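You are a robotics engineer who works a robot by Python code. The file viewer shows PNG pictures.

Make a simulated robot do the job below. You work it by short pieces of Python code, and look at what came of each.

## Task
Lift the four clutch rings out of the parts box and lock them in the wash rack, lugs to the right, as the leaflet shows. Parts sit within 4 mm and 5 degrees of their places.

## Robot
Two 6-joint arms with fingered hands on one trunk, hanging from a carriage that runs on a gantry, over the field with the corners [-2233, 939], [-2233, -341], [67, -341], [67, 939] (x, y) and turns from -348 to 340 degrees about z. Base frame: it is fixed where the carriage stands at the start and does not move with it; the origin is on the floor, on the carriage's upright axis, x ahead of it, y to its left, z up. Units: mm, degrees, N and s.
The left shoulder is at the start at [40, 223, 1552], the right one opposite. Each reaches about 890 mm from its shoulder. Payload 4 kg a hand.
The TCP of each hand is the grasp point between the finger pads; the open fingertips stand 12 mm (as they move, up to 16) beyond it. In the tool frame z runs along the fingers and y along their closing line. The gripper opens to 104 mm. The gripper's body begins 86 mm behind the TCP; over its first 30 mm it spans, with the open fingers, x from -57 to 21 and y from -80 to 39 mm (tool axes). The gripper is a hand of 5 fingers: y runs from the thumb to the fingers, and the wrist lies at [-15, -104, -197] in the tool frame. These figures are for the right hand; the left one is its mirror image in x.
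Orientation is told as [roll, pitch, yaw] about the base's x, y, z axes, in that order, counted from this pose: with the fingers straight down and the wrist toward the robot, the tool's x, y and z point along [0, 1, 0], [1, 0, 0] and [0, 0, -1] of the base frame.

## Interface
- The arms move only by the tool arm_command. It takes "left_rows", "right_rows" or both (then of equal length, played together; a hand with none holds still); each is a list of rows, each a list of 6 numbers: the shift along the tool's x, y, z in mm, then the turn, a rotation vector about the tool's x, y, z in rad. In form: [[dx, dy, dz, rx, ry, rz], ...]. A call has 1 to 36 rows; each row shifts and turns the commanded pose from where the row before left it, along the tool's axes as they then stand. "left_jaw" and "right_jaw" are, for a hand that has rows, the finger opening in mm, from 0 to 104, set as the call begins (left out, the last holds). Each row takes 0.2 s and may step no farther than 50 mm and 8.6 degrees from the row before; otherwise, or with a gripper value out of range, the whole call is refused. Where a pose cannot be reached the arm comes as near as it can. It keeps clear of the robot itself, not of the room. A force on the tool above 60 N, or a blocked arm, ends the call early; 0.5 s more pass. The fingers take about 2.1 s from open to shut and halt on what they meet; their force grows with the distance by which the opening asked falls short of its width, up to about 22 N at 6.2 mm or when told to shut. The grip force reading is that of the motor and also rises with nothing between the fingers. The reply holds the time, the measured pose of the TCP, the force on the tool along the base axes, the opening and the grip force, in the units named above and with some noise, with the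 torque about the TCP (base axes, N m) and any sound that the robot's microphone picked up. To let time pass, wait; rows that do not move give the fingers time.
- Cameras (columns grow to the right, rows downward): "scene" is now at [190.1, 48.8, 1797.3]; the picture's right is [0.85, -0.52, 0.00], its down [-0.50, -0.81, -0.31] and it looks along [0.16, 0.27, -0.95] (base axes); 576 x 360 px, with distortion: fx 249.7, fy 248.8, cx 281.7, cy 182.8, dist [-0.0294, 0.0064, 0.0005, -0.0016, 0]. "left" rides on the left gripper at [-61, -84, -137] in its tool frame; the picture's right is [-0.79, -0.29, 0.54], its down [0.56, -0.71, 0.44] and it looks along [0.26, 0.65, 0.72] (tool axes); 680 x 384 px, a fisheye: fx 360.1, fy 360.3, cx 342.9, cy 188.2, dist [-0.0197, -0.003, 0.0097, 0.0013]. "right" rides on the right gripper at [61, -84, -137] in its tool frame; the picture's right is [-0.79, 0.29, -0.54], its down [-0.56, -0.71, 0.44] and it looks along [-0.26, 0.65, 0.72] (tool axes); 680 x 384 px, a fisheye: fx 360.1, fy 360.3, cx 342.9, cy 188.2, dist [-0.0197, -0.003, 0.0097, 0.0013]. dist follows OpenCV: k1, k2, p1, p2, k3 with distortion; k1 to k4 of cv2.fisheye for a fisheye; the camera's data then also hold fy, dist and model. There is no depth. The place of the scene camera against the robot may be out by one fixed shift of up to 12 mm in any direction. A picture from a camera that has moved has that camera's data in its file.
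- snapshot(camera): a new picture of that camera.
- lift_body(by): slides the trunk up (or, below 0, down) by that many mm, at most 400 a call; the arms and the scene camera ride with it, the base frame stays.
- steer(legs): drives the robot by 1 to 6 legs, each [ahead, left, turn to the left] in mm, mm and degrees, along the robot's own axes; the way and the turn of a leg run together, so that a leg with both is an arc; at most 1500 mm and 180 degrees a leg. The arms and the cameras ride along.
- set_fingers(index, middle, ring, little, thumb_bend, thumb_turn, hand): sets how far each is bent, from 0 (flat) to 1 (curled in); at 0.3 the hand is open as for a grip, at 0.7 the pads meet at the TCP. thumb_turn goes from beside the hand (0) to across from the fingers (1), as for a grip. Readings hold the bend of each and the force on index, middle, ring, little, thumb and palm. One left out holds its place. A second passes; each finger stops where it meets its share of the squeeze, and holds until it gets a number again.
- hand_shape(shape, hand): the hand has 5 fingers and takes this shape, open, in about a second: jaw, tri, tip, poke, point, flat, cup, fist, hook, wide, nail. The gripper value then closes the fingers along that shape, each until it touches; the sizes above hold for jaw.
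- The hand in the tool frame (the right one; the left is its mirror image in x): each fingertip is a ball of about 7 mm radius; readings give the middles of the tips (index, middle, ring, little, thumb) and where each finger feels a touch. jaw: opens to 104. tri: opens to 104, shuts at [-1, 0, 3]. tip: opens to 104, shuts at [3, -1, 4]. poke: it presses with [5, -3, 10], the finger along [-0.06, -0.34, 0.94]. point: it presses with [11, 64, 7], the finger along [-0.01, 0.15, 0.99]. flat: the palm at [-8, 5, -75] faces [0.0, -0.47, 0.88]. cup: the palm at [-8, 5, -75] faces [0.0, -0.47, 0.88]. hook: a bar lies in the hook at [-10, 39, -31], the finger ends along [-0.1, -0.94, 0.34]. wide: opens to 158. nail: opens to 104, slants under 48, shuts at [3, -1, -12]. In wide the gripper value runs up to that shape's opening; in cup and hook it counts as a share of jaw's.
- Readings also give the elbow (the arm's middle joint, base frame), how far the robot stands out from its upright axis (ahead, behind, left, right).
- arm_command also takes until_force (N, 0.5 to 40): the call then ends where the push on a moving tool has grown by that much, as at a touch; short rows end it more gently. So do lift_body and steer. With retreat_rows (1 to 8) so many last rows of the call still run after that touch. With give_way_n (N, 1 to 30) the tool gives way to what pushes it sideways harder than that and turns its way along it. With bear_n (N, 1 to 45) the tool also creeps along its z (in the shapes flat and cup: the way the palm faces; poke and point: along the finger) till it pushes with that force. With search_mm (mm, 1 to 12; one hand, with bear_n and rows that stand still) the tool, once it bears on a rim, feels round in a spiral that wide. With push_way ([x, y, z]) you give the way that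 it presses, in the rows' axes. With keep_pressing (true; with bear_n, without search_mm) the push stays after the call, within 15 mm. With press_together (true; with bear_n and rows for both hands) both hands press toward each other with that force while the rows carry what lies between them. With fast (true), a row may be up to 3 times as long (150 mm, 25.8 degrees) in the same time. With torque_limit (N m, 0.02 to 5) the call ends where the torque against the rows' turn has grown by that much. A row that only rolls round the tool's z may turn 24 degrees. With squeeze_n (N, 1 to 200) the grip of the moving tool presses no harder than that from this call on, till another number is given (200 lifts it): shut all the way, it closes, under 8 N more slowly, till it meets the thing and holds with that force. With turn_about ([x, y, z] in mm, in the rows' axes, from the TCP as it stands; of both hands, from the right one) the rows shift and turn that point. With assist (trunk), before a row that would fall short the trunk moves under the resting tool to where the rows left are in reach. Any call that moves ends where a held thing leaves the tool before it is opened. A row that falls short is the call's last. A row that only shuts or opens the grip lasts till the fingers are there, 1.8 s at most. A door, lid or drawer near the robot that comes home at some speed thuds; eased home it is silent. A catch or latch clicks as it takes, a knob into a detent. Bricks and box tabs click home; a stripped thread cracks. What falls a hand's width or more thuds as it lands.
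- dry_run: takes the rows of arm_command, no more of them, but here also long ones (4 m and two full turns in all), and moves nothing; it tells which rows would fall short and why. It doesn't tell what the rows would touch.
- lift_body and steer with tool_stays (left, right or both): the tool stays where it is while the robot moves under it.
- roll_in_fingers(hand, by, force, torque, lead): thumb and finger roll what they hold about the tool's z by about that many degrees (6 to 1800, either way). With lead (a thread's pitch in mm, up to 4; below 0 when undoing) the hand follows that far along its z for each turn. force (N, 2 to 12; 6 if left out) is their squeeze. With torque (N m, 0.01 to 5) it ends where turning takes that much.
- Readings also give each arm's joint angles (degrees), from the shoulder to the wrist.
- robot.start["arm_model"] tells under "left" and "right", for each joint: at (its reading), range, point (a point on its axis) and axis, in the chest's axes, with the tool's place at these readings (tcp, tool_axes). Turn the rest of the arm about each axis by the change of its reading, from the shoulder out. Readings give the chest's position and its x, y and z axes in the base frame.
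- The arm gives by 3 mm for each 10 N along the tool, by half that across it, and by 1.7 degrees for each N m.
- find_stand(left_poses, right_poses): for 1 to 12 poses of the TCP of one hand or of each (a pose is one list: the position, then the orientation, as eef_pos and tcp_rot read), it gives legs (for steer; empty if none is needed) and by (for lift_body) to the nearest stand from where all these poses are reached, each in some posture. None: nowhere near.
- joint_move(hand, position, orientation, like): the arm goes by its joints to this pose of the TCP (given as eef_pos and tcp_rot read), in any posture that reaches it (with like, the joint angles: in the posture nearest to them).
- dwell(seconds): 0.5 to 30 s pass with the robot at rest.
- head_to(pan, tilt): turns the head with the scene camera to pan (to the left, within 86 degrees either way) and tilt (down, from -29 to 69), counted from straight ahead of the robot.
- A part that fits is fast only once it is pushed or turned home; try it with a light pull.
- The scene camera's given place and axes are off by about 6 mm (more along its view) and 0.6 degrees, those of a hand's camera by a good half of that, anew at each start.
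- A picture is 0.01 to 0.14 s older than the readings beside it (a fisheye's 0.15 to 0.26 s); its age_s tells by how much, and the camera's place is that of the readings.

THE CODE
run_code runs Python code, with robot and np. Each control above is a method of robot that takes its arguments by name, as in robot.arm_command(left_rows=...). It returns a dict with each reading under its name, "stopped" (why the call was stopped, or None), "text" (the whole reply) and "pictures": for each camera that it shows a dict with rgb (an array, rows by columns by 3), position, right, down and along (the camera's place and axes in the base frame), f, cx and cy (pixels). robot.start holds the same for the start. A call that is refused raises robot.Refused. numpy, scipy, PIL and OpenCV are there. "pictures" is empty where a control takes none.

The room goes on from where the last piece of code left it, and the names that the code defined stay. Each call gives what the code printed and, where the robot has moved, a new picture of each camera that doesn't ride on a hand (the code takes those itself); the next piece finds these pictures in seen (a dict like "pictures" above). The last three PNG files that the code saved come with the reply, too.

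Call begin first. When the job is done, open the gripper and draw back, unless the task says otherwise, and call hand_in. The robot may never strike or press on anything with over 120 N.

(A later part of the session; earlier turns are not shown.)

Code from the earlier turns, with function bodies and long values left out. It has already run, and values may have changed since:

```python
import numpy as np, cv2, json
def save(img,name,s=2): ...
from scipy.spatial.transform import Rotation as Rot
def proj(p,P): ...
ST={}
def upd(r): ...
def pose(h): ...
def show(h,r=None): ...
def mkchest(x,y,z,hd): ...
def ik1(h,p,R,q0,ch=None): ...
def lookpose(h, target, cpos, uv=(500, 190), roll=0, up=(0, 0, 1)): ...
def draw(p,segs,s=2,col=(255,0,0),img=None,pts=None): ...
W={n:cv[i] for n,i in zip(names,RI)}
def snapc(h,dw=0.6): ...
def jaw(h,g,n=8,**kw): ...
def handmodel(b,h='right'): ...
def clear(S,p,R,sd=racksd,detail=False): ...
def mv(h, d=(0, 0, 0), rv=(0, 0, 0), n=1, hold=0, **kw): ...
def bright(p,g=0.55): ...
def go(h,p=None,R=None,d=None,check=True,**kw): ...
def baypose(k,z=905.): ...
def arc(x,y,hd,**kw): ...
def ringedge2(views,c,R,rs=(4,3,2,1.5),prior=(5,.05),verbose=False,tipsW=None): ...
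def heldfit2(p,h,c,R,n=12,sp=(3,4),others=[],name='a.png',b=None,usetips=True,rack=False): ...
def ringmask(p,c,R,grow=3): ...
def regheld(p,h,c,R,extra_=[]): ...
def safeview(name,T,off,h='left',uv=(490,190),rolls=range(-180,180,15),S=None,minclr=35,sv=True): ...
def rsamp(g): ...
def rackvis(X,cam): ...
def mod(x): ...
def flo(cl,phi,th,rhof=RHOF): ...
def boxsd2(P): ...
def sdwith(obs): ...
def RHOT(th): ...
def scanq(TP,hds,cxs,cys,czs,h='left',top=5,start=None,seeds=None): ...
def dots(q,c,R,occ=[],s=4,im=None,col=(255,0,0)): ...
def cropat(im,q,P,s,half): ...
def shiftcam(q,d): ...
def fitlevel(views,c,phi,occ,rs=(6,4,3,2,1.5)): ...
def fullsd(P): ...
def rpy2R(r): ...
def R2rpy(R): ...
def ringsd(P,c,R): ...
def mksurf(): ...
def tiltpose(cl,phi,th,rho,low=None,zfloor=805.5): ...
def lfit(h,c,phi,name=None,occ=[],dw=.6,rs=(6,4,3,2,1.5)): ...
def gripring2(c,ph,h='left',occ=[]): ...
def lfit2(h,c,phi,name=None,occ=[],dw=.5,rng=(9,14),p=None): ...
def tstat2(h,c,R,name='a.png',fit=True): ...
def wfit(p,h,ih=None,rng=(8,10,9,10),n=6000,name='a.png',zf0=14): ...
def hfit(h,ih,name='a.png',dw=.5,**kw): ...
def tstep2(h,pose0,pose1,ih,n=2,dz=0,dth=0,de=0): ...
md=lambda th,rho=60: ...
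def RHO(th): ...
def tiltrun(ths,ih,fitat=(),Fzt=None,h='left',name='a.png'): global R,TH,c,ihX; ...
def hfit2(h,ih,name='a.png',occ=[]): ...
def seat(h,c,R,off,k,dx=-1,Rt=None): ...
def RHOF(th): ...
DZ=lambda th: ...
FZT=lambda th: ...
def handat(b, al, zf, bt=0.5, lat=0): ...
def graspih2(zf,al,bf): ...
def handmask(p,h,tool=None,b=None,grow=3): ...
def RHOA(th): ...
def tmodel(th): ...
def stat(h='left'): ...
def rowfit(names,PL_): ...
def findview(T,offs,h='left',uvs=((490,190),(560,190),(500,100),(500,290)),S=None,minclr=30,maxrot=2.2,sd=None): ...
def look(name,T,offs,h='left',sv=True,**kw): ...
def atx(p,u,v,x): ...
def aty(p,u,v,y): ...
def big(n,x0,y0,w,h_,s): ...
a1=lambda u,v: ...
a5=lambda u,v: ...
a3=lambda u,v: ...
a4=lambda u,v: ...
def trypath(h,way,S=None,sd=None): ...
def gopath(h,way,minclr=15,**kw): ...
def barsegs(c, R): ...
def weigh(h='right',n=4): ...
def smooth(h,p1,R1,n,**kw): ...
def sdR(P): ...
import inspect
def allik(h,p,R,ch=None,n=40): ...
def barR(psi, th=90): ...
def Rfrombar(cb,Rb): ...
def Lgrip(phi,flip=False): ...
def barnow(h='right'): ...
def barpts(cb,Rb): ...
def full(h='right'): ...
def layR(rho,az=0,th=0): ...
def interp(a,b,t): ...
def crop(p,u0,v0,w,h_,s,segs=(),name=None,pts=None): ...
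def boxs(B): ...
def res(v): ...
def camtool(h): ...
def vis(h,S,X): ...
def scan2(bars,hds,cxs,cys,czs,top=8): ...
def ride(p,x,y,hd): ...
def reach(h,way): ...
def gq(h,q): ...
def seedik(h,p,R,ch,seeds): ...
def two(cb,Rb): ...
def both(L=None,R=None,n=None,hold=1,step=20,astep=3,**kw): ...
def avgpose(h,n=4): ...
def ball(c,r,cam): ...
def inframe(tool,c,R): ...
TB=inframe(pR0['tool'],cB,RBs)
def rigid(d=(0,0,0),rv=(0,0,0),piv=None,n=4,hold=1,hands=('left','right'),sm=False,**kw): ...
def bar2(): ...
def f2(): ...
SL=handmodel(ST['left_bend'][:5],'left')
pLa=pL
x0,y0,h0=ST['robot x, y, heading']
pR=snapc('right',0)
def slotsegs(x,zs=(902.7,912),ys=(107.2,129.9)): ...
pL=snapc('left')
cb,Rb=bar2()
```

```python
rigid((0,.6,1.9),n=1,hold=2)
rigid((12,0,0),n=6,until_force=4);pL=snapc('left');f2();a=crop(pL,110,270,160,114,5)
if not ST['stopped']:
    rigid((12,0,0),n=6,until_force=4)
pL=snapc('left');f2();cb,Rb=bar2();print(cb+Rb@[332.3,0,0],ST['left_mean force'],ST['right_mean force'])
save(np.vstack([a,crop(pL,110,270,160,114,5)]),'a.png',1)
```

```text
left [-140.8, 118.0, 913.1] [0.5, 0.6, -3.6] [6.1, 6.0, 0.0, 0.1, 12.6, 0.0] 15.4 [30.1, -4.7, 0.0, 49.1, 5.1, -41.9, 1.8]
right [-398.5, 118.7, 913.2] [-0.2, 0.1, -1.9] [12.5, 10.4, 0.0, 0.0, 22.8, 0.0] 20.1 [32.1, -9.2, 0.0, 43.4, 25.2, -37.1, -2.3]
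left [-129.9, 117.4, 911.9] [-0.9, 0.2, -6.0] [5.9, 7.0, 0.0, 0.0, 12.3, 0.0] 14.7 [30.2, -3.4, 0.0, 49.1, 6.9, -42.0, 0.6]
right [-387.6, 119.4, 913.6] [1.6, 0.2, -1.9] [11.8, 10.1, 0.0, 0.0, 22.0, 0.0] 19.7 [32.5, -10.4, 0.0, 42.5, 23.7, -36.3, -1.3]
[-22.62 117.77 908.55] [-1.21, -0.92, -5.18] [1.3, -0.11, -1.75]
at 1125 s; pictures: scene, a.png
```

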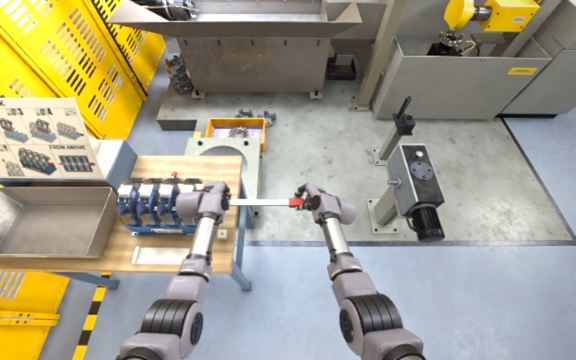

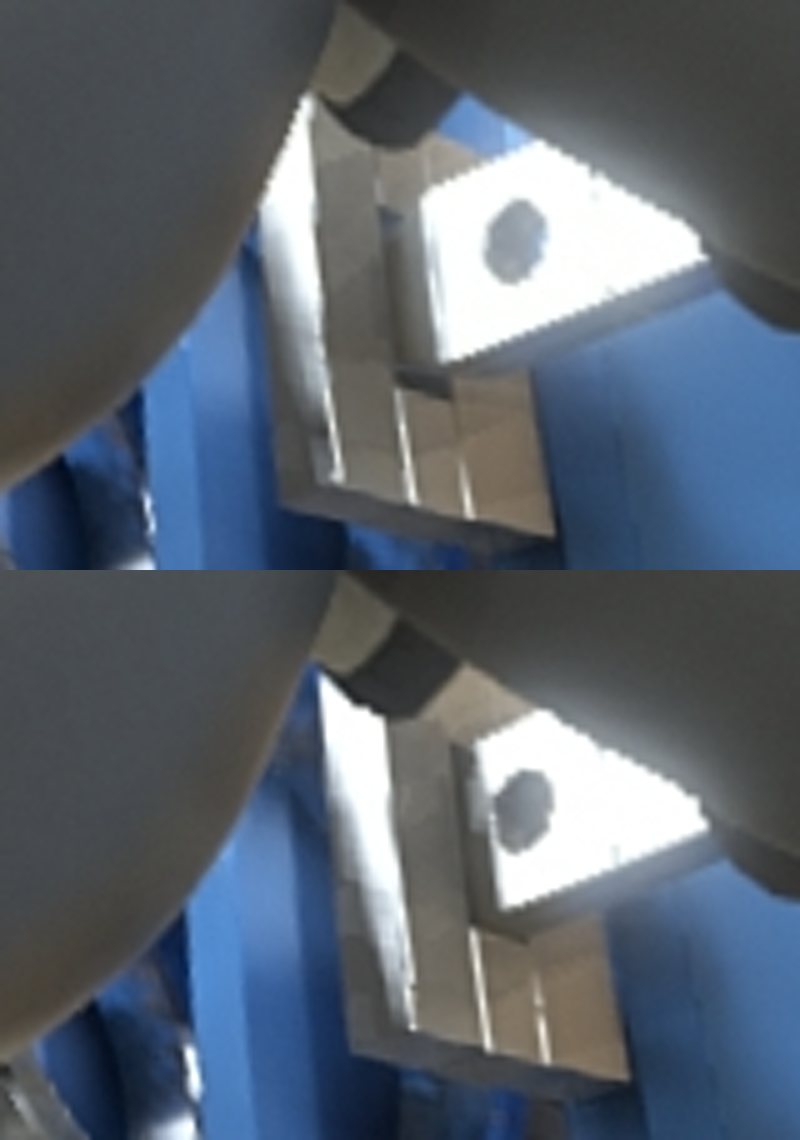

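```python
rigid((0,0,-2.2),n=1,hold=3);print(ST['left_mean force'],ST['right_mean force'])
rigid((19,0,0),n=6,hold=3,until_force=4);print(ST['left_mean force'],ST['right_mean force'])
pL=snapc('left');f2();cb,Rb=bar2();print(cb,cb+Rb@[332.3,0,0],ST['left_mean force'],ST['right_mean force'])
save(pL['rgb'],'a.png',2)
```

```text
[-1.12, -0.09, -3.27] [1.23, -0.05, -2.0]
[-0.45, -0.86, -2.47] [-0.02, 0.22, -2.45]
left [-112.0, 117.9, 910.6] [-0.1, -1.3, -2.9] [6.2, 7.3, 0.0, 0.0, 12.5, 0.0] 14.8 [30.4, -1.6, 0.0, 48.9, 9.7, -42.2, -1.2]
right [-368.6, 118.9, 911.3] [-0.9, 0.3, -2.8] [11.9, 10.2, 0.0, 0.0, 22.1, 0.1] 19.7 [33.8, -12.0, 0.0, 39.0, 22.2, -33.6, -0.4]
[-337.01  120.33  907.11] [ -4.72 118.7  907.69] [0.11, -0.81, -2.78] [-0.57, -0.01, -2.43]
at 1129 s; pictures: scene, a.png
```

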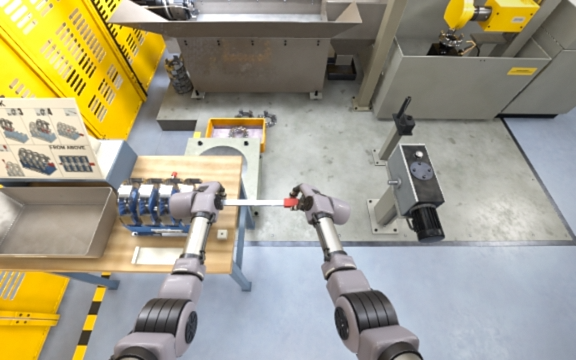

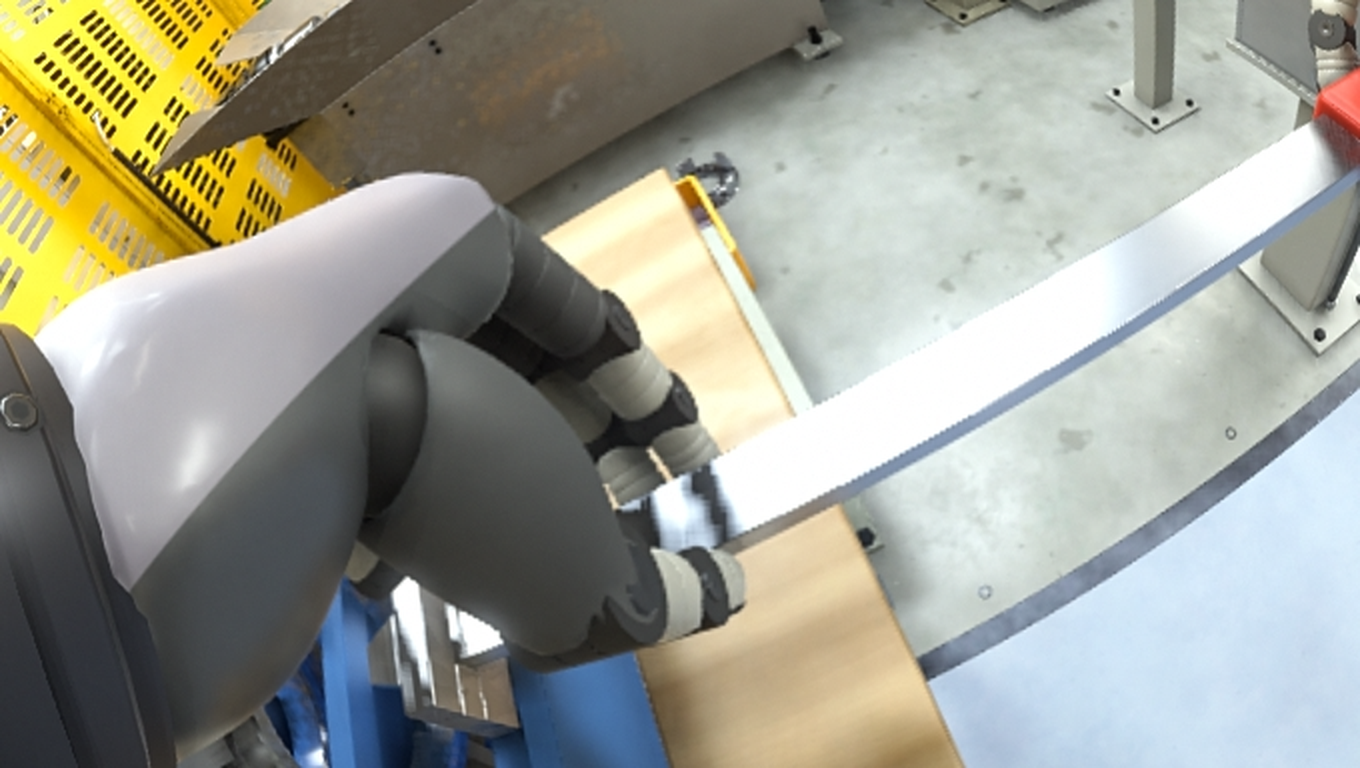

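```python
jaw('left',48,n=5,squeeze_n=200);print(ST['left_mean force'],ST['right_contact_force'],ST['left_finger forces'])
SL=handmodel(ST['left_bend'][:5],'left');p,R=pose('left')
way=[(p+[-6,0,35],R),(p+[0,25,150],R),(p+[90,60,190],R)]
print(trypath('left',way,SL),reach('left',way))
go('left',*way[0],step=12);upd(robot.dwell(seconds=.6));print(ST['right_mean force']);full('right')
pR=snapc('right',0);save(bright(pR)['rgb'],'r.png',2)
```

```text
[0.03, -0.12, -0.42] [-0.5, -0.1, -2.5] [0.1, 0.1, 0.0, 0.1, 0.0, 0.0]
clr 13.7 err 0.0 jump 9 margin 11.7 [ 20.  13.   0.  98.  21. -80.   7.]
(np.float64(13.704912386261705), np.True_) (True, 'every row is in reach\nleft fingertips at the last pose, as now bent (base frame): [[-29.0, 146.0, 1097.0], [-11.0, 146.0, 1094.0], [15.0, 184.0, 1150.0], [32.0, 187.0, 1153.0], [-21.0, 209.0, 1097.0]]')
left pos [-116.0, 117.3, 944.4] rot [-10.0, 0.0, -89.8] F [0.0, 0.0, 0.1] M [-0.01, -0.04, 0.01] gap 47.4 gf 0.0 J [28.3, -2.3, 0.0, 58.4, 7.5, -49.6, 1.0] stopped None
[-0.8, -0.24, -2.75]
{'eef_pos': [-368.4, 119.3, 911.3], 'tcp_rot': [30.7, -0.4, -90.4], 'contact_force': [-0.9, 0.2, -2.6], 'moment': [0.01, -0.01, 0.03], 'finger_gap': 19.7, 'bend': [0.62, 0.62, 1.0, 1.0, 0.59, 1.0], 'finger forces': [11.9, 10.2, 0.1, 0.0, 22.0, 0.0], 'joint angles': [33.6, -12.1, 0.0, 39.3, 22.0, -33.7, -0.3], 'touch': [[6.9, 13.3, 3.8], [-10.5, 13.2, 4.1], None, None, [-0.5, -19.4, 3.1]]}
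at 1133 s; pictures: scene, r.png
```

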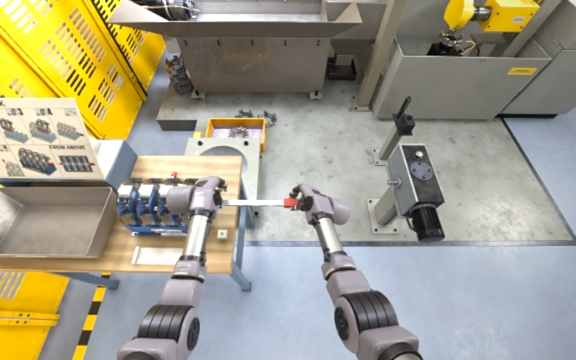

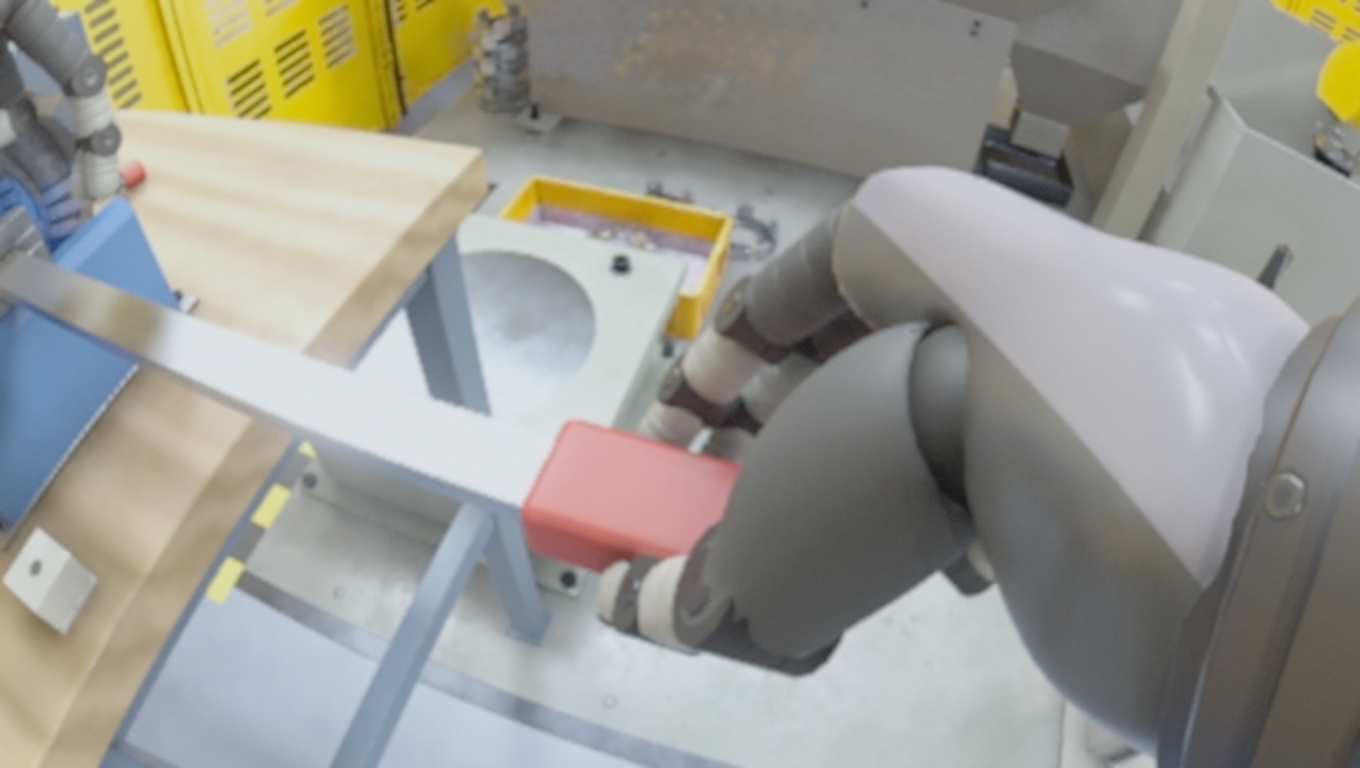

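```python
go('left',p+[0,25,150],R,quiet=True);go('left',np.array([-60,290,1100.]),R)
print(reach('right',[(pose('right')[0]+[15,0,0],pose('right')[1])])[0])
mv('right',(15,-.5,0),n=4,hold=2,until_force=6);print(ST['right_mean force'],ST['stopped'])
pr,Rr=pose('right');q=np.array(ST['right_joint angles'])
for st in((-331,757),(-200,720),(-80,690),(0,670),(50,660)):
    ch=mkchest(*st,ST['chest position'][2],-90);s=[]
    for x in(pr[0],-250,-130,-70):
        q1,e=ik1('right',np.array([x,pr[1],pr[2]]),Rr,q,ch);s.append((q1.round().astype(int).tolist(),round(e),round(gq('right',q1))))
    print(st,s)
print(ST['chest position'])
```

```text
left pos [-59.9, 289.1, 1099.9] rot [-10.0, 0.0, -89.8] F [-0.5, -0.1, -0.2] M [0.02, -0.03, -0.01] gap 47.4 gf 0.1 J [2.2, 10.0, 0.0, 122.6, 16.1, -86.3, 11.2] stopped None
True
[-0.5, -0.42, -2.82] None
(-331, 757) [([34, -14, 0, 38, 19, -32, 2], 0, 2), ([45, -22, 0, 11, 7, -14, 15], 9, -4), ([46, -23, 0, 9, 164, 11, -143], 56, -5), ([47, -23, 0, 6, 164, 6, -141], 89, -7)]
(-200, 720) [([22, -1, 0, 61, 32, -46, -4], 0, 12), ([23, -12, 0, 57, 19, -41, 1], 0, 1), ([29, -23, 0, 39, 3, -28, 12], 2, -9), ([49, -23, 0, 2, 34, -9, -11], 29, -9)]
(-80, 690) [([18, 13, 0, 65, 49, -50, -10], 0, 23), ([16, 1, 0, 70, 33, -49, -3], 0, 12), ([16, -13, 0, 66, 17, -44, 2], 0, -2), ([18, -20, 0, 61, 9, -39, 5], 0, -8)]
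(0, 670) [([18, 22, 0, 61, 62, -51, -17], 0, 21), ([13, 11, 0, 72, 45, -51, -6], 0, 22), ([12, -4, 0, 75, 27, -49, -1], 0, 7), ([12, -12, 0, 73, 19, -46, 1], 0, -1)]
(50, 660) [([20, 27, 0, 54, 70, -53, -25], 0, 17), ([13, 17, 0, 71, 53, -51, -10], 0, 25), ([10, 2, 0, 77, 34, -51, -2], 0, 13), ([10, -6, 0, 77, 25, -49, 0], 0, 5)]
[-330.7, 758.3, 1482.9]
at 1138 s; pictures: scene
```

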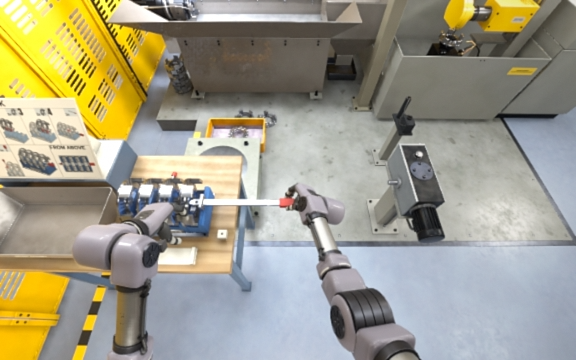

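```python
pr0,Rr0=pose('right')
arc(-150,710,-90,tool_stays='right');upd(robot.dwell(seconds=.6));full('right');print(pose('right')[0]-pr0,ST['right_mean force'])
pR=snapc('right',0);save(bright(pR)['rgb'],'r.png',2)
```

```text
[] None [-149.9, 709.7, -90.2] 1142.2
{'eef_pos': [-352.8, 117.7, 911.8], 'tcp_rot': [30.7, -0.4, -90.4], 'contact_force': [-0.8, 0.5, -2.6], 'moment': [0.01, 0.03, 0.02], 'finger_gap': 19.7, 'bend': [0.62, 0.62, 1.0, 1.0, 0.59, 1.0], 'finger forces': [11.8, 10.0, 0.0, 0.1, 21.9, 0.0], 'joint angles': [21.0, 4.8, 0.0, 62.3, 39.6, -48.2, -7.0], 'touch': [[7.0, 12.4, 3.9], [-10.1, 12.8, 4.6], None, None, [0.6, -18.7, 3.4]]}
[-1.7 -0.3  0.6] [0.08, -0.04, -3.03]
at 1143 s; pictures: scene, r.png
```

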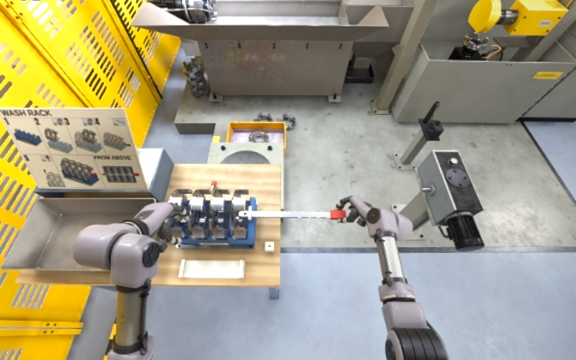

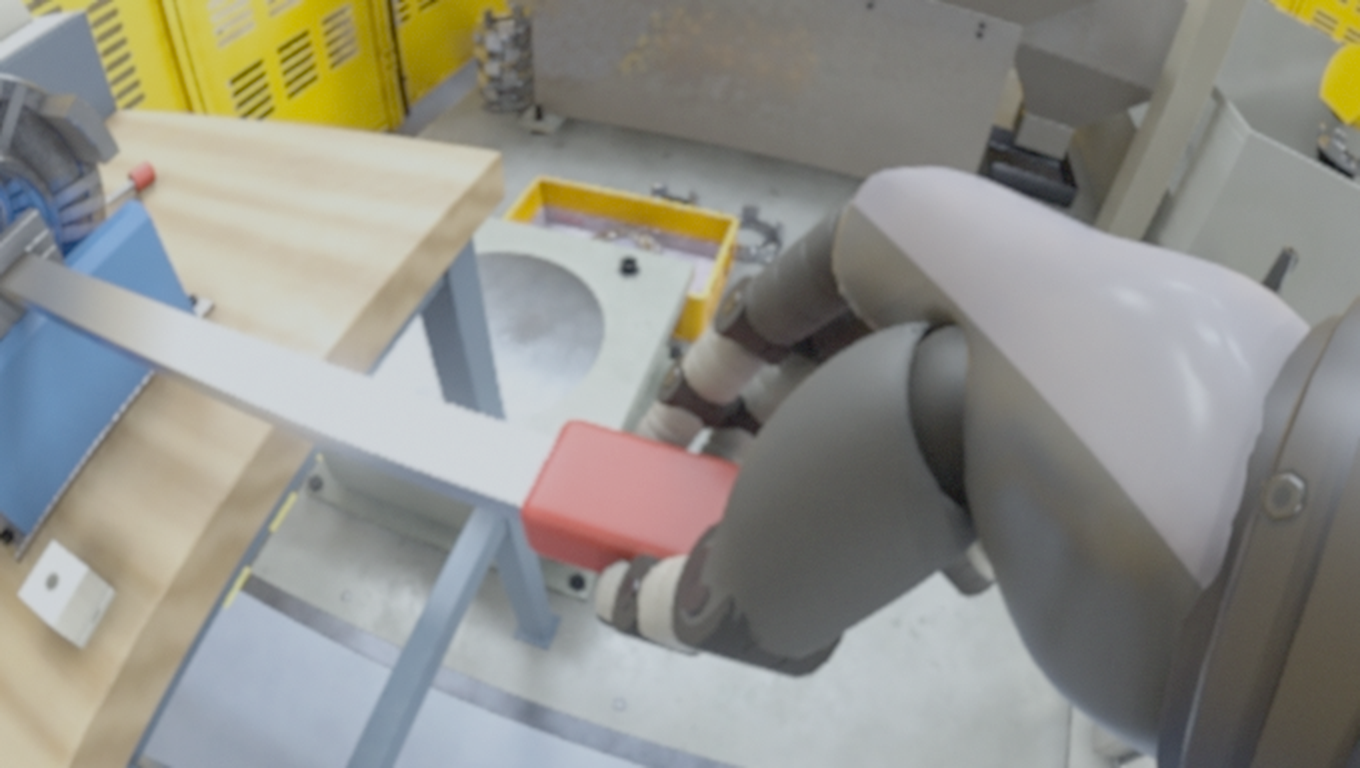

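```python
print(reach('right',[(pose('right')[0]+[105,-2,0],pose('right')[1])])[0])
mv('right',(105,-1.8,-.4),n=14,hold=3,until_force=6);print(ST['right_mean force'],ST['stopped']);full('right')
if not ST['stopped']:
    arc(56,660,-86,tool_stays='right');upd(robot.dwell(seconds=.6));full('right');show('left')
pR=snapc('right',0);save(bright(pR)['rgb'],'r.png',2)
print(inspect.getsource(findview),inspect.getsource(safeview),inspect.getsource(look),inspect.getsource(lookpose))
```

```text
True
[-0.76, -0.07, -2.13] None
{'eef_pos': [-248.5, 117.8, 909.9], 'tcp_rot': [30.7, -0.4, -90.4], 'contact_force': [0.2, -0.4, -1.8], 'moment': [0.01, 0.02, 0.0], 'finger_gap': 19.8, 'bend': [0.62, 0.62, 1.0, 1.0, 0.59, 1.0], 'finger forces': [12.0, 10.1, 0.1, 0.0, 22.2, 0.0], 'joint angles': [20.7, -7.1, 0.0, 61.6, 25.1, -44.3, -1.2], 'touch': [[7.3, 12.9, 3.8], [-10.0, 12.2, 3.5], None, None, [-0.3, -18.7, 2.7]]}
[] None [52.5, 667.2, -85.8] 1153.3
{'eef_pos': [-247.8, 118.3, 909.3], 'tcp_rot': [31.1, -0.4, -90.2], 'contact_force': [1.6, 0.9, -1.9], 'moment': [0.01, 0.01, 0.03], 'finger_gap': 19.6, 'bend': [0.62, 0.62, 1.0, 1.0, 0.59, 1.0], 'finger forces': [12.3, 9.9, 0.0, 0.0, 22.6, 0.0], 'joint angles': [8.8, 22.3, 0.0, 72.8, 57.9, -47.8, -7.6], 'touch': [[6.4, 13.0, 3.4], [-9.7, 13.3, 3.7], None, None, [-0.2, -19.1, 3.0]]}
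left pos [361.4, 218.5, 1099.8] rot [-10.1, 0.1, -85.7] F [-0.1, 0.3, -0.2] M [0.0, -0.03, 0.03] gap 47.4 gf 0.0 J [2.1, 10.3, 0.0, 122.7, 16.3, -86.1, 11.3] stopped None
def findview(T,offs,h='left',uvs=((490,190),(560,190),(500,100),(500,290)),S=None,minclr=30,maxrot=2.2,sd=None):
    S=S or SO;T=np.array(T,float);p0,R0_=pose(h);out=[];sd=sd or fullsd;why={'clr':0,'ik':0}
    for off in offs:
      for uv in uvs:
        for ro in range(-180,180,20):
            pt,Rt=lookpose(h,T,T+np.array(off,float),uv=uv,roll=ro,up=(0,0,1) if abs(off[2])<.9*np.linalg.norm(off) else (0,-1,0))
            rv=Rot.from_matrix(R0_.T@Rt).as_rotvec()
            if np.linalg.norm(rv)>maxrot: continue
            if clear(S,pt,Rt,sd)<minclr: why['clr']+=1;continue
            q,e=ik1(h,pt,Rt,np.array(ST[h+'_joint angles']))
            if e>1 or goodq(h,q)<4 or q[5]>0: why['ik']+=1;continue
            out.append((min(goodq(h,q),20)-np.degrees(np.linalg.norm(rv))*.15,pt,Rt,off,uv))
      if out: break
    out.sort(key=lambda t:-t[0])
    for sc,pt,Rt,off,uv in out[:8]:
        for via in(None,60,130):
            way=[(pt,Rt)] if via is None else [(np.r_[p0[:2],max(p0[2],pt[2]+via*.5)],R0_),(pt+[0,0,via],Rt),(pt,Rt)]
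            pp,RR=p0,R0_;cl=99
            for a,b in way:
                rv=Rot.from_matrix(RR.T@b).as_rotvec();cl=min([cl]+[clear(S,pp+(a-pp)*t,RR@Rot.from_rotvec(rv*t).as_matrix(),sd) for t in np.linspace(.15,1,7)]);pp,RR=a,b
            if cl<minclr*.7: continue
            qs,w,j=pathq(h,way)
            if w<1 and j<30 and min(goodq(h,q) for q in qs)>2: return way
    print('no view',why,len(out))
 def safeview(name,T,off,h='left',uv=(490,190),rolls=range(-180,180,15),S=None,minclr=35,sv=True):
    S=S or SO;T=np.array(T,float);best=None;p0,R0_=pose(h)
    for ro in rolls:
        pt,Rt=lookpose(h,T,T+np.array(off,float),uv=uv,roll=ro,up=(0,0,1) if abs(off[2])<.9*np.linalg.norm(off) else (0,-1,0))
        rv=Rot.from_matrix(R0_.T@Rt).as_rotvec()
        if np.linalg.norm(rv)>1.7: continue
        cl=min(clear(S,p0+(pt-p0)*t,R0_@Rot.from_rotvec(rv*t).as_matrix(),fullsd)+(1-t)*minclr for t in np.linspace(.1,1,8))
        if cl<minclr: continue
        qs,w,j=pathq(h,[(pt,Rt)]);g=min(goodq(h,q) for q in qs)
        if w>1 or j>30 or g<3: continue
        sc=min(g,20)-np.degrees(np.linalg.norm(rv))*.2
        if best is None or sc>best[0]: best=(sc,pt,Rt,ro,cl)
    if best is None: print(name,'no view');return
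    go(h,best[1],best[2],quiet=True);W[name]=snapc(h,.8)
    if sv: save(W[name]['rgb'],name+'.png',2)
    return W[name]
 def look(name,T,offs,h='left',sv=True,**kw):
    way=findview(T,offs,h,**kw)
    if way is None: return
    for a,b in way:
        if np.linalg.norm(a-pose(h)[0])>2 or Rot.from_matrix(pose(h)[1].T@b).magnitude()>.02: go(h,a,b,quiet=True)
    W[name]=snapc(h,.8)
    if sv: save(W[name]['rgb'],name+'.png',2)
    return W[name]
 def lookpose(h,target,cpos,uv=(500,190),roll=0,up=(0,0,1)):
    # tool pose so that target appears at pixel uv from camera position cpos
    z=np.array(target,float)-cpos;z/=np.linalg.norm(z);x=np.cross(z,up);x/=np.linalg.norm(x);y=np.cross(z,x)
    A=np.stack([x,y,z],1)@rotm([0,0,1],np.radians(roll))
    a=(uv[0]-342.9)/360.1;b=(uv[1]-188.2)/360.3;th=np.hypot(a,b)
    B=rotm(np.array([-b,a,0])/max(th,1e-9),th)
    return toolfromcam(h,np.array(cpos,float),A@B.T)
at 1154 s; pictures: scene, r.png
```

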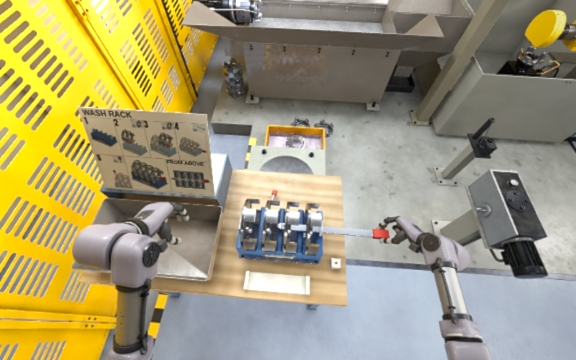

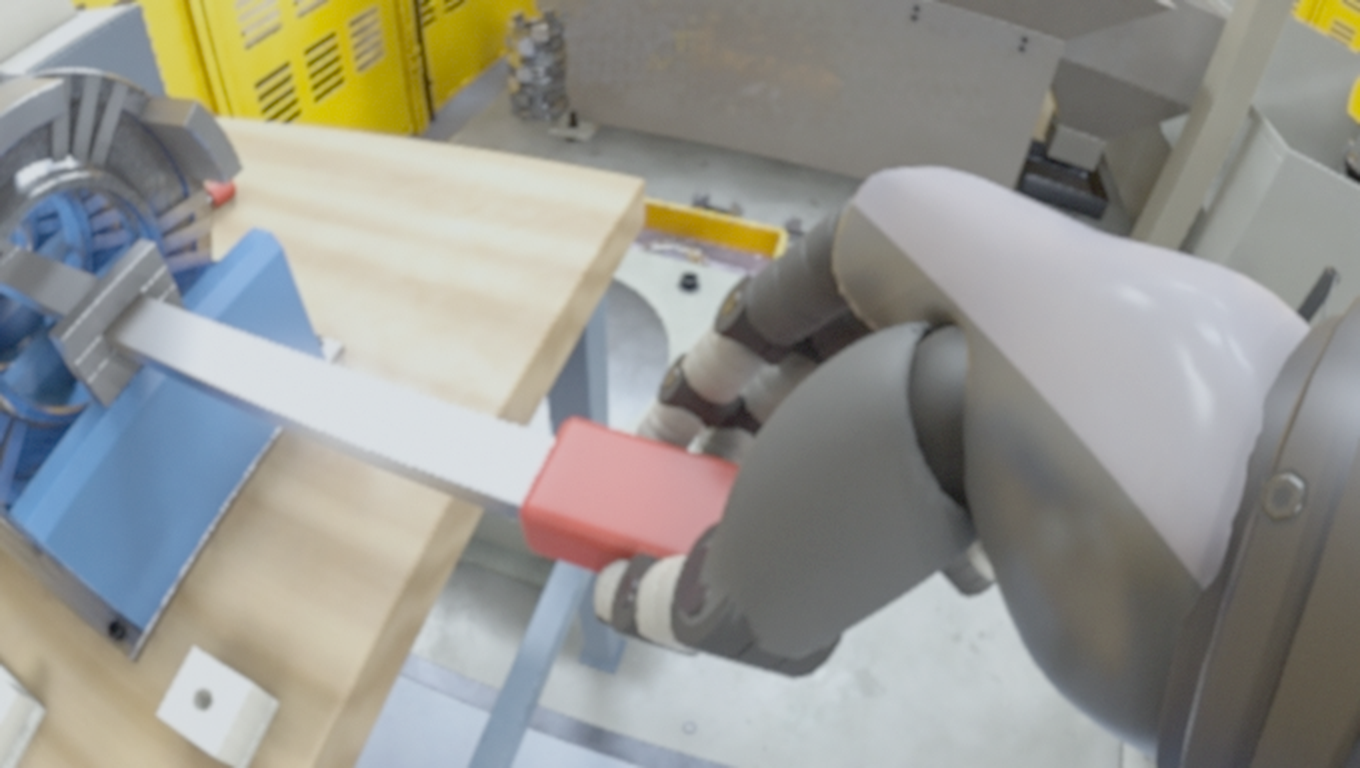

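```python
SL=handmodel(ST['left_bend'][:5],'left')
T=(240,118.5,907)
way=findview(T,[(170,0,35),(180,0,50),(190,20,55),(170,30,70),(160,50,80)],'left',S=SL,minclr=22)
if way: 
    print([(a.round(),np.round(R2rpy(b))) for a,b in way],trypath('left',way,SL),reach('left',way)[0]);print(way[-1][0]+way[-1][1]@[-61,-84,-137])
```

```text
no view {'clr': 230, 'ik': 3} 0
at 1154 s; pictures: none, as the robot has not moved
```

```python
def views(T,offs,h,S,uvs,minclr=20,maxrot=2.3,top=10,sd=None):
    T=np.array(T,float);p0,R0_=pose(h);out=[];sd=sd or fullsd
    for off in offs:
      for uv in uvs:
        for ro in range(-180,180,15):
            pt,Rt=lookpose(h,T,T+np.array(off,float),uv=uv,roll=ro,up=(0,0,1) if abs(off[2])<.9*np.linalg.norm(off) else (0,-1,0))
            a=Rot.from_matrix(R0_.T@Rt).magnitude()
            if a>maxrot: continue
            cl=clear(S,pt,Rt,sd)
            if cl<minclr: continue
            q,e=ik1(h,pt,Rt,np.array(ST[h+'_joint angles']))
            if e>1 or gq(h,q)<3 or q[5]>0: continue
            out.append((off,uv,round(cl),round(gq(h,q)),round(np.degrees(a)),pt,Rt,q))
    for i,o in enumerate(out):
        if i<top: print(i,*o[:5],o[5].round(),np.round(R2rpy(o[6])),o[7].round())
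    return out
V=views(T,[(190,0,50),(190,20,70),(170,40,80),(150,60,90),(130,20,100),(100,90,80)],'left',SL,((600,100),(620,200),(600,310),(480,330),(500,60),(420,340)),top=40)
```

```text
0 (170, 40, 80) (500, 60) 23 12 116 [288.  36. 992.] [ 60. -15. 164.] [  34.   12.    0.   44.   89.  -72. -156.]
1 (150, 60, 90) (600, 100) 21 12 86 [313.  24. 988.] [  40.  -34. -168.] [  32.   14.    0.   45.   97.  -60. -130.]
2 (150, 60, 90) (600, 100) 42 16 100 [ 294.   35. 1013.] [ 54. -30. 177.] [  29.   14.    0.   52.  100.  -65. -141.]
3 (150, 60, 90) (600, 100) 46 19 115 [ 275.   54. 1032.] [ 67. -23. 164.] [  25.   14.    0.   58.  102.  -70. -152.]
4 (150, 60, 90) (600, 100) 43 11 129 [ 257.   79. 1045.] [ 77. -14. 153.] [  23.   15.    0.   63.  103.  -76. -164.]
5 (150, 60, 90) (620, 200) 44 8 109 [ 264.   64. 1028.] [ 57. -36. 161.] [  37.   14.    0.   36.  104.  -83. -149.]
6 (150, 60, 90) (620, 200) 42 14 124 [ 248.   89. 1039.] [ 68. -27. 148.] [  31.   14.    0.   48.  102.  -88. -155.]
7 (130, 20, 100) (600, 100) 35 11 125 [ 226.   43. 1020.] [ 62. -17. 152.] [  38.    9.    0.   43.   87.  -81. -157.]
8 (100, 90, 80) (600, 100) 24 15 124 [190. 243. 908.] [77. 83. 92.] [  5.   4.   0.  76.  56. -81.  95.]
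9 (100, 90, 80) (600, 100) 34 16 72 [322.  37. 975.] [  39.  -32. -148.] [  16.   10.    0.   70.   84.  -35. -113.]
10 (100, 90, 80) (600, 100) 46 20 87 [299.  41. 999.] [  54.  -29. -163.] [  14.   10.    0.   74.   90.  -39. -129.]
11 (100, 90, 80) (600, 100) 38 20 102 [ 274.   52. 1018.] [  66.  -22. -176.] [  13.    9.    0.   77.   93.  -45. -143.]
12 (100, 90, 80) (600, 100) 34 18 117 [ 248.   68. 1031.] [ 76. -13. 174.] [  11.    9.    0.   80.   94.  -51. -157.]
13 (100, 90, 80) (600, 100) 27 5 132 [ 224.   90. 1037.] [ 84.  -3. 165.] [   9.    8.    0.   82.   93.  -58. -170.]
14 (100, 90, 80) (620, 200) 35 19 68 [307.  39. 976.] [  25.  -45. -142.] [  21.   13.    0.   58.  106.  -43. -117.]
15 (100, 90, 80) (620, 200) 44 21 82 [285.  45. 997.] [  42.  -42. -162.] [  20.   12.    0.   62.  106.  -50. -128.]
16 (100, 90, 80) (620, 200) 36 23 96 [ 261.   57. 1014.] [  56.  -35. -178.] [  18.   12.    0.   67.  103.  -56. -138.]
17 (100, 90, 80) (620, 200) 32 22 110 [ 237.   74. 1024.] [ 66. -26. 169.] [  17.   11.    0.   71.  100.  -62. -147.]
18 (100, 90, 80) (620, 200) 23 18 125 [ 215.   96. 1027.] [ 73. -15. 159.] [  15.    9.    0.   75.   95.  -68. -157.]
19 (100, 90, 80) (600, 310) 40 6 68 [288.  44. 981.] [   3.  -56. -131.] [  32.   14.    0.   32.  122.  -60. -122.]
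20 (100, 90, 80) (600, 310) 38 11 80 [266.  53. 998.] [  26.  -54. -158.] [  29.   13.    0.   41.  116.  -65. -128.]
21 (100, 90, 80) (600, 310) 28 15 93 [ 243.   67. 1010.] [  44.  -48. -179.] [  27.   12.    0.   49.  110.  -70. -133.]
22 (100, 90, 80) (500, 60) 27 16 82 [311.  41. 954.] [  44.  -14. -156.] [  17.    4.    0.   72.   57.  -40. -109.]
at 1154 s; pictures: none, as the robot has not moved
```

```python
pt,Rt=V[2][5:7];way=[(pt+[20,60,60],Rt),(pt,Rt)];print(trypath('left',way,SL),reach('left',way)[0])
gopath('left',way,minclr=25,S=SL)
pL=snapc('left');W['g0']=pL
def barR1():
    # bar from the right grip and the right guide's slot
    p,R=pose('right');b=p+R@[0,-3,4.];g=np.array([-37.3,118.5,906.6]);x=(g-b)/np.linalg.norm(g-b);y=np.cross([0,0,1],x);y/=np.linalg.norm(y)
    return b-x*XH,np.c_[x,y,np.cross(x,y)]
XH=float(((TB[0]*-1+[0,-3,4])@TB[1])[0]);print(XH)
cb,Rb=barR1();print(cb,cb+Rb@[332.3,0,0])
save(draw(pL,barsegs(cb,Rb)+slotsegs(243.9),2),'l.png',1)
```

```text
clr 41.6 err 0.0 jump 14 margin 21.5 [  29.   14.    0.   52.  100.  -65. -141.]
(np.float64(41.56044439787751), np.True_) True
clr 41.6 err 0.0 jump 14 margin 21.5 [  29.   14.    0.   52.  100.  -65. -141.]
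left pos [294.1, 35.7, 1011.9] rot [54.4, -30.2, 176.6] F [0.1, -0.5, 0.9] M [0.04, -0.01, -0.03] gap 47.4 gf 0.0 J [28.8, 14.4, 0.0, 51.9, 100.2, -65.3, -141.4] stopped None
-30.697909437126444
[-215.33  120.77  906.05] [116.94 116.53 907.08]
at 1159 s; pictures: scene, l.png
```

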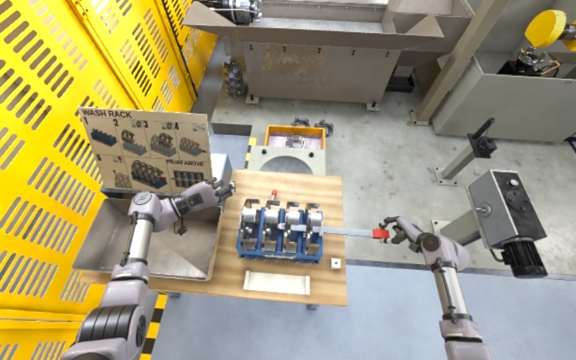

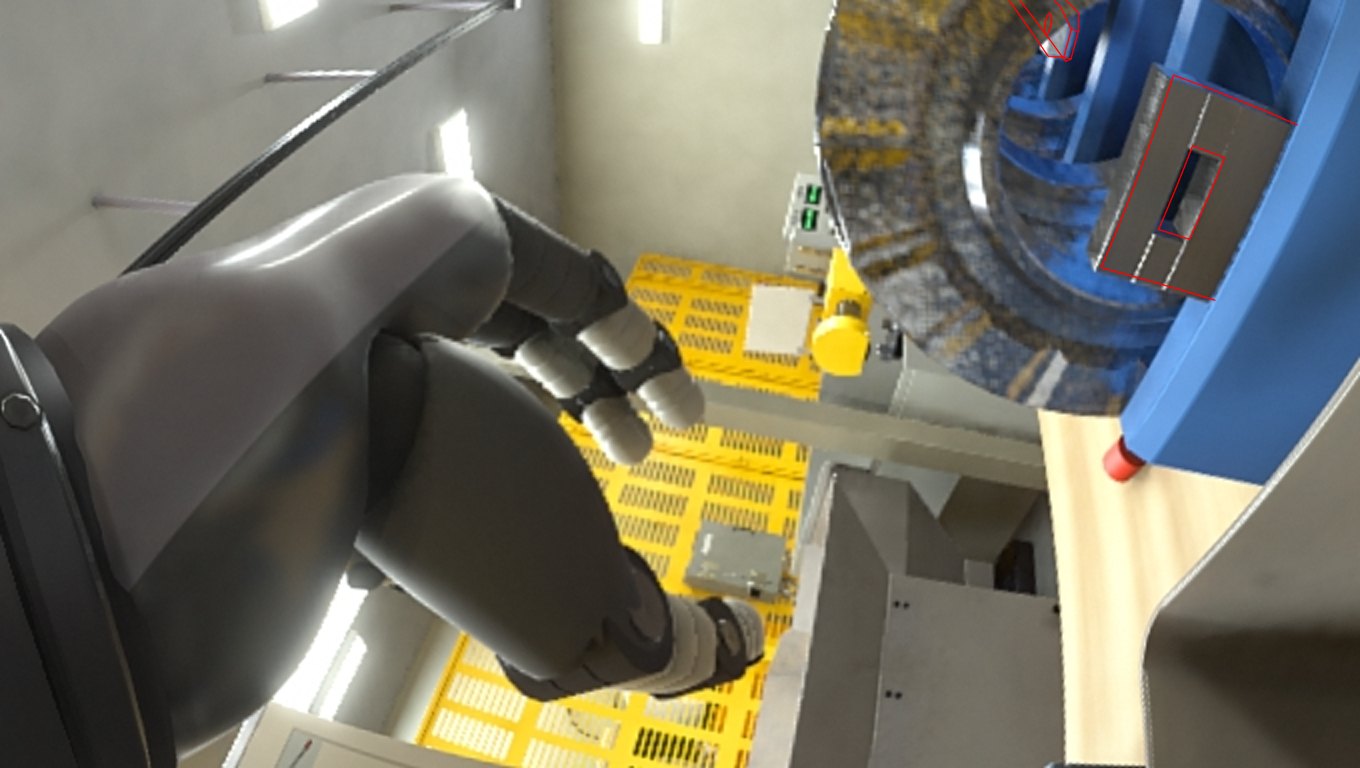

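```python
mv('right',(80,-2.,.5),n=12,hold=3,until_force=6);print(ST['right_mean force'],ST['stopped'],ST['right_eef_pos'])
pL=snapc('left');cb,Rb=barR1();print(cb,cb+Rb@[332.3,0,0])
crop(pL,500,0,160,150,6,barsegs(cb,Rb)+slotsegs(243.9),name='a.png');crop(pL,500,0,160,150,6,name='b.png');
```

```text
[-0.72, 0.41, -0.55] None [-166.9, 117.2, 911.3]
[-134.14  119.77  907.47] [198.12 115.42 904.48]
at 1164 s; pictures: scene, a.png, b.png
```

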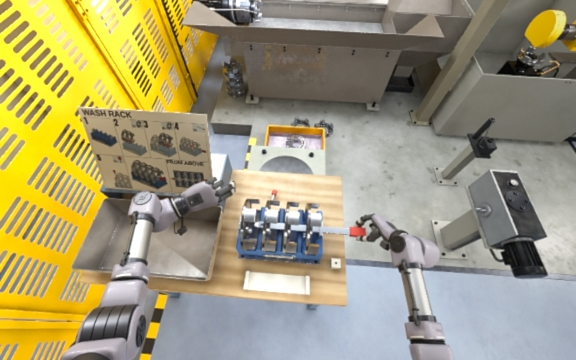

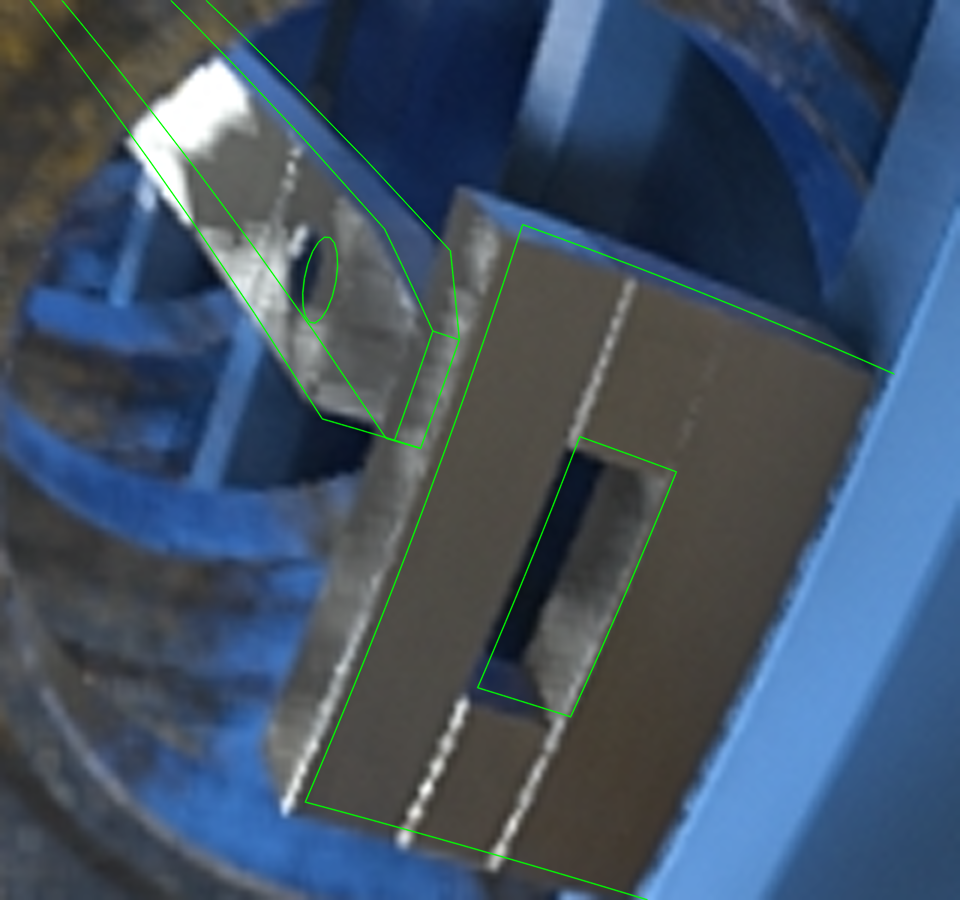

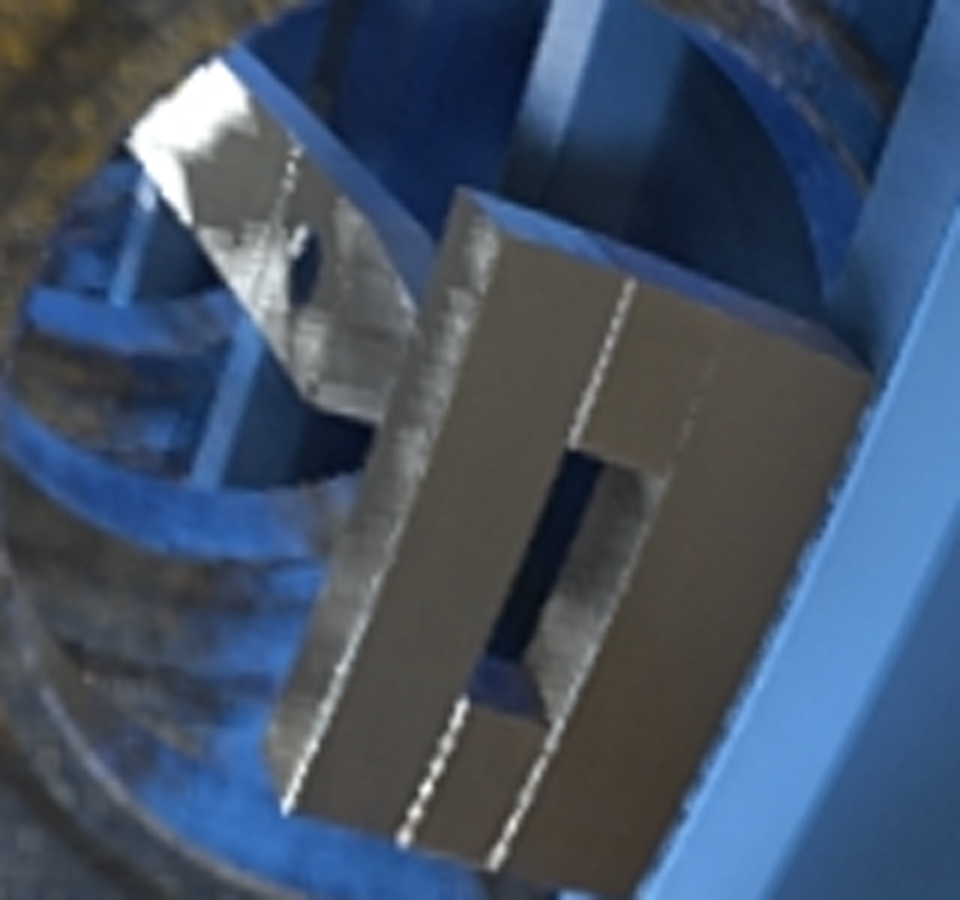

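```python
pLa=pL
mv('right',(0,-.6,-1.0),n=1,hold=3);print(ST['right_mean force'],ST['right_eef_pos'])
pL=snapc('left')
def tipsegs(x,y=118.5,z=907.35): return barsegs(np.array([x-332.3,y,z]),np.eye(3))
def shiftpic(p,du,dv):
    q=dict(p);q['cx']=p['cx']+du;q['cy']=p['cy']+dv;return q
print(proj(pLa,np.array([[243.9,118.5,907.]])),proj(pL,np.array([[243.9,118.5,907.]])))
q=shiftpic(pLa,-11/6,9/6);q['rgb']=pL['rgb']
crop(q,500,0,160,150,6,tipsegs(198.1)+slotsegs(243.9),name='a.png');
```

```text
[-0.3, 0.42, -0.5] [-167.7, 116.5, 910.7]
[[596.24  96.69]] [[596.15  96.87]]
at 1165 s; pictures: scene, a.png
```

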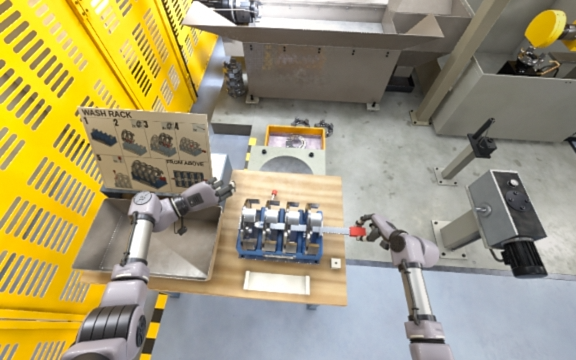

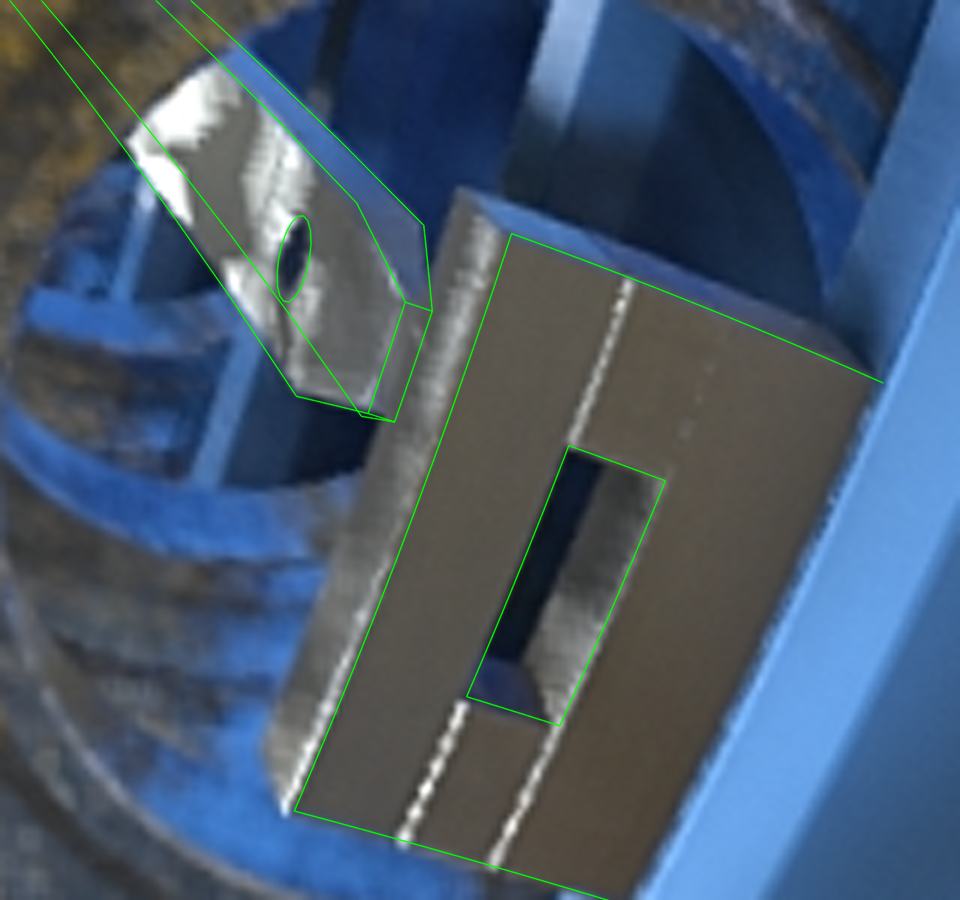

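```python
mv('right',(58,0,-.3),n=16,hold=3,until_force=5);print(ST['right_mean force'],ST['stopped'],ST['right_eef_pos'])
pL=snapc('left');full('right')
crop(pL,500,0,180,170,5,name='a.png');
```

```text
[-0.13, 0.49, -0.6] stopped in row 13 (right hand): the force on the tool changed by as much as was asked; the commanded pose now lies on the row's line, as far along as the tool got [-127.0, 115.5, 909.0]
{'eef_pos': [-127.0, 115.5, 908.7], 'tcp_rot': [30.9, -0.3, -90.3], 'contact_force': [-1.7, -0.9, 1.3], 'moment': [-0.04, -0.01, 0.01], 'finger_gap': 19.5, 'bend': [0.62, 0.62, 1.0, 1.0, 0.58, 1.0], 'finger forces': [13.1, 10.0, 0.0, 0.0, 23.0, 0.0], 'joint angles': [7.7, 6.8, 0.0, 79.2, 37.0, -48.3, 1.3], 'touch': [[7.5, 12.8, 4.6], [-10.0, 12.4, 4.6], None, None, [-0.1, -19.2, 3.2]]}
at 1169 s; pictures: scene, a.png
```

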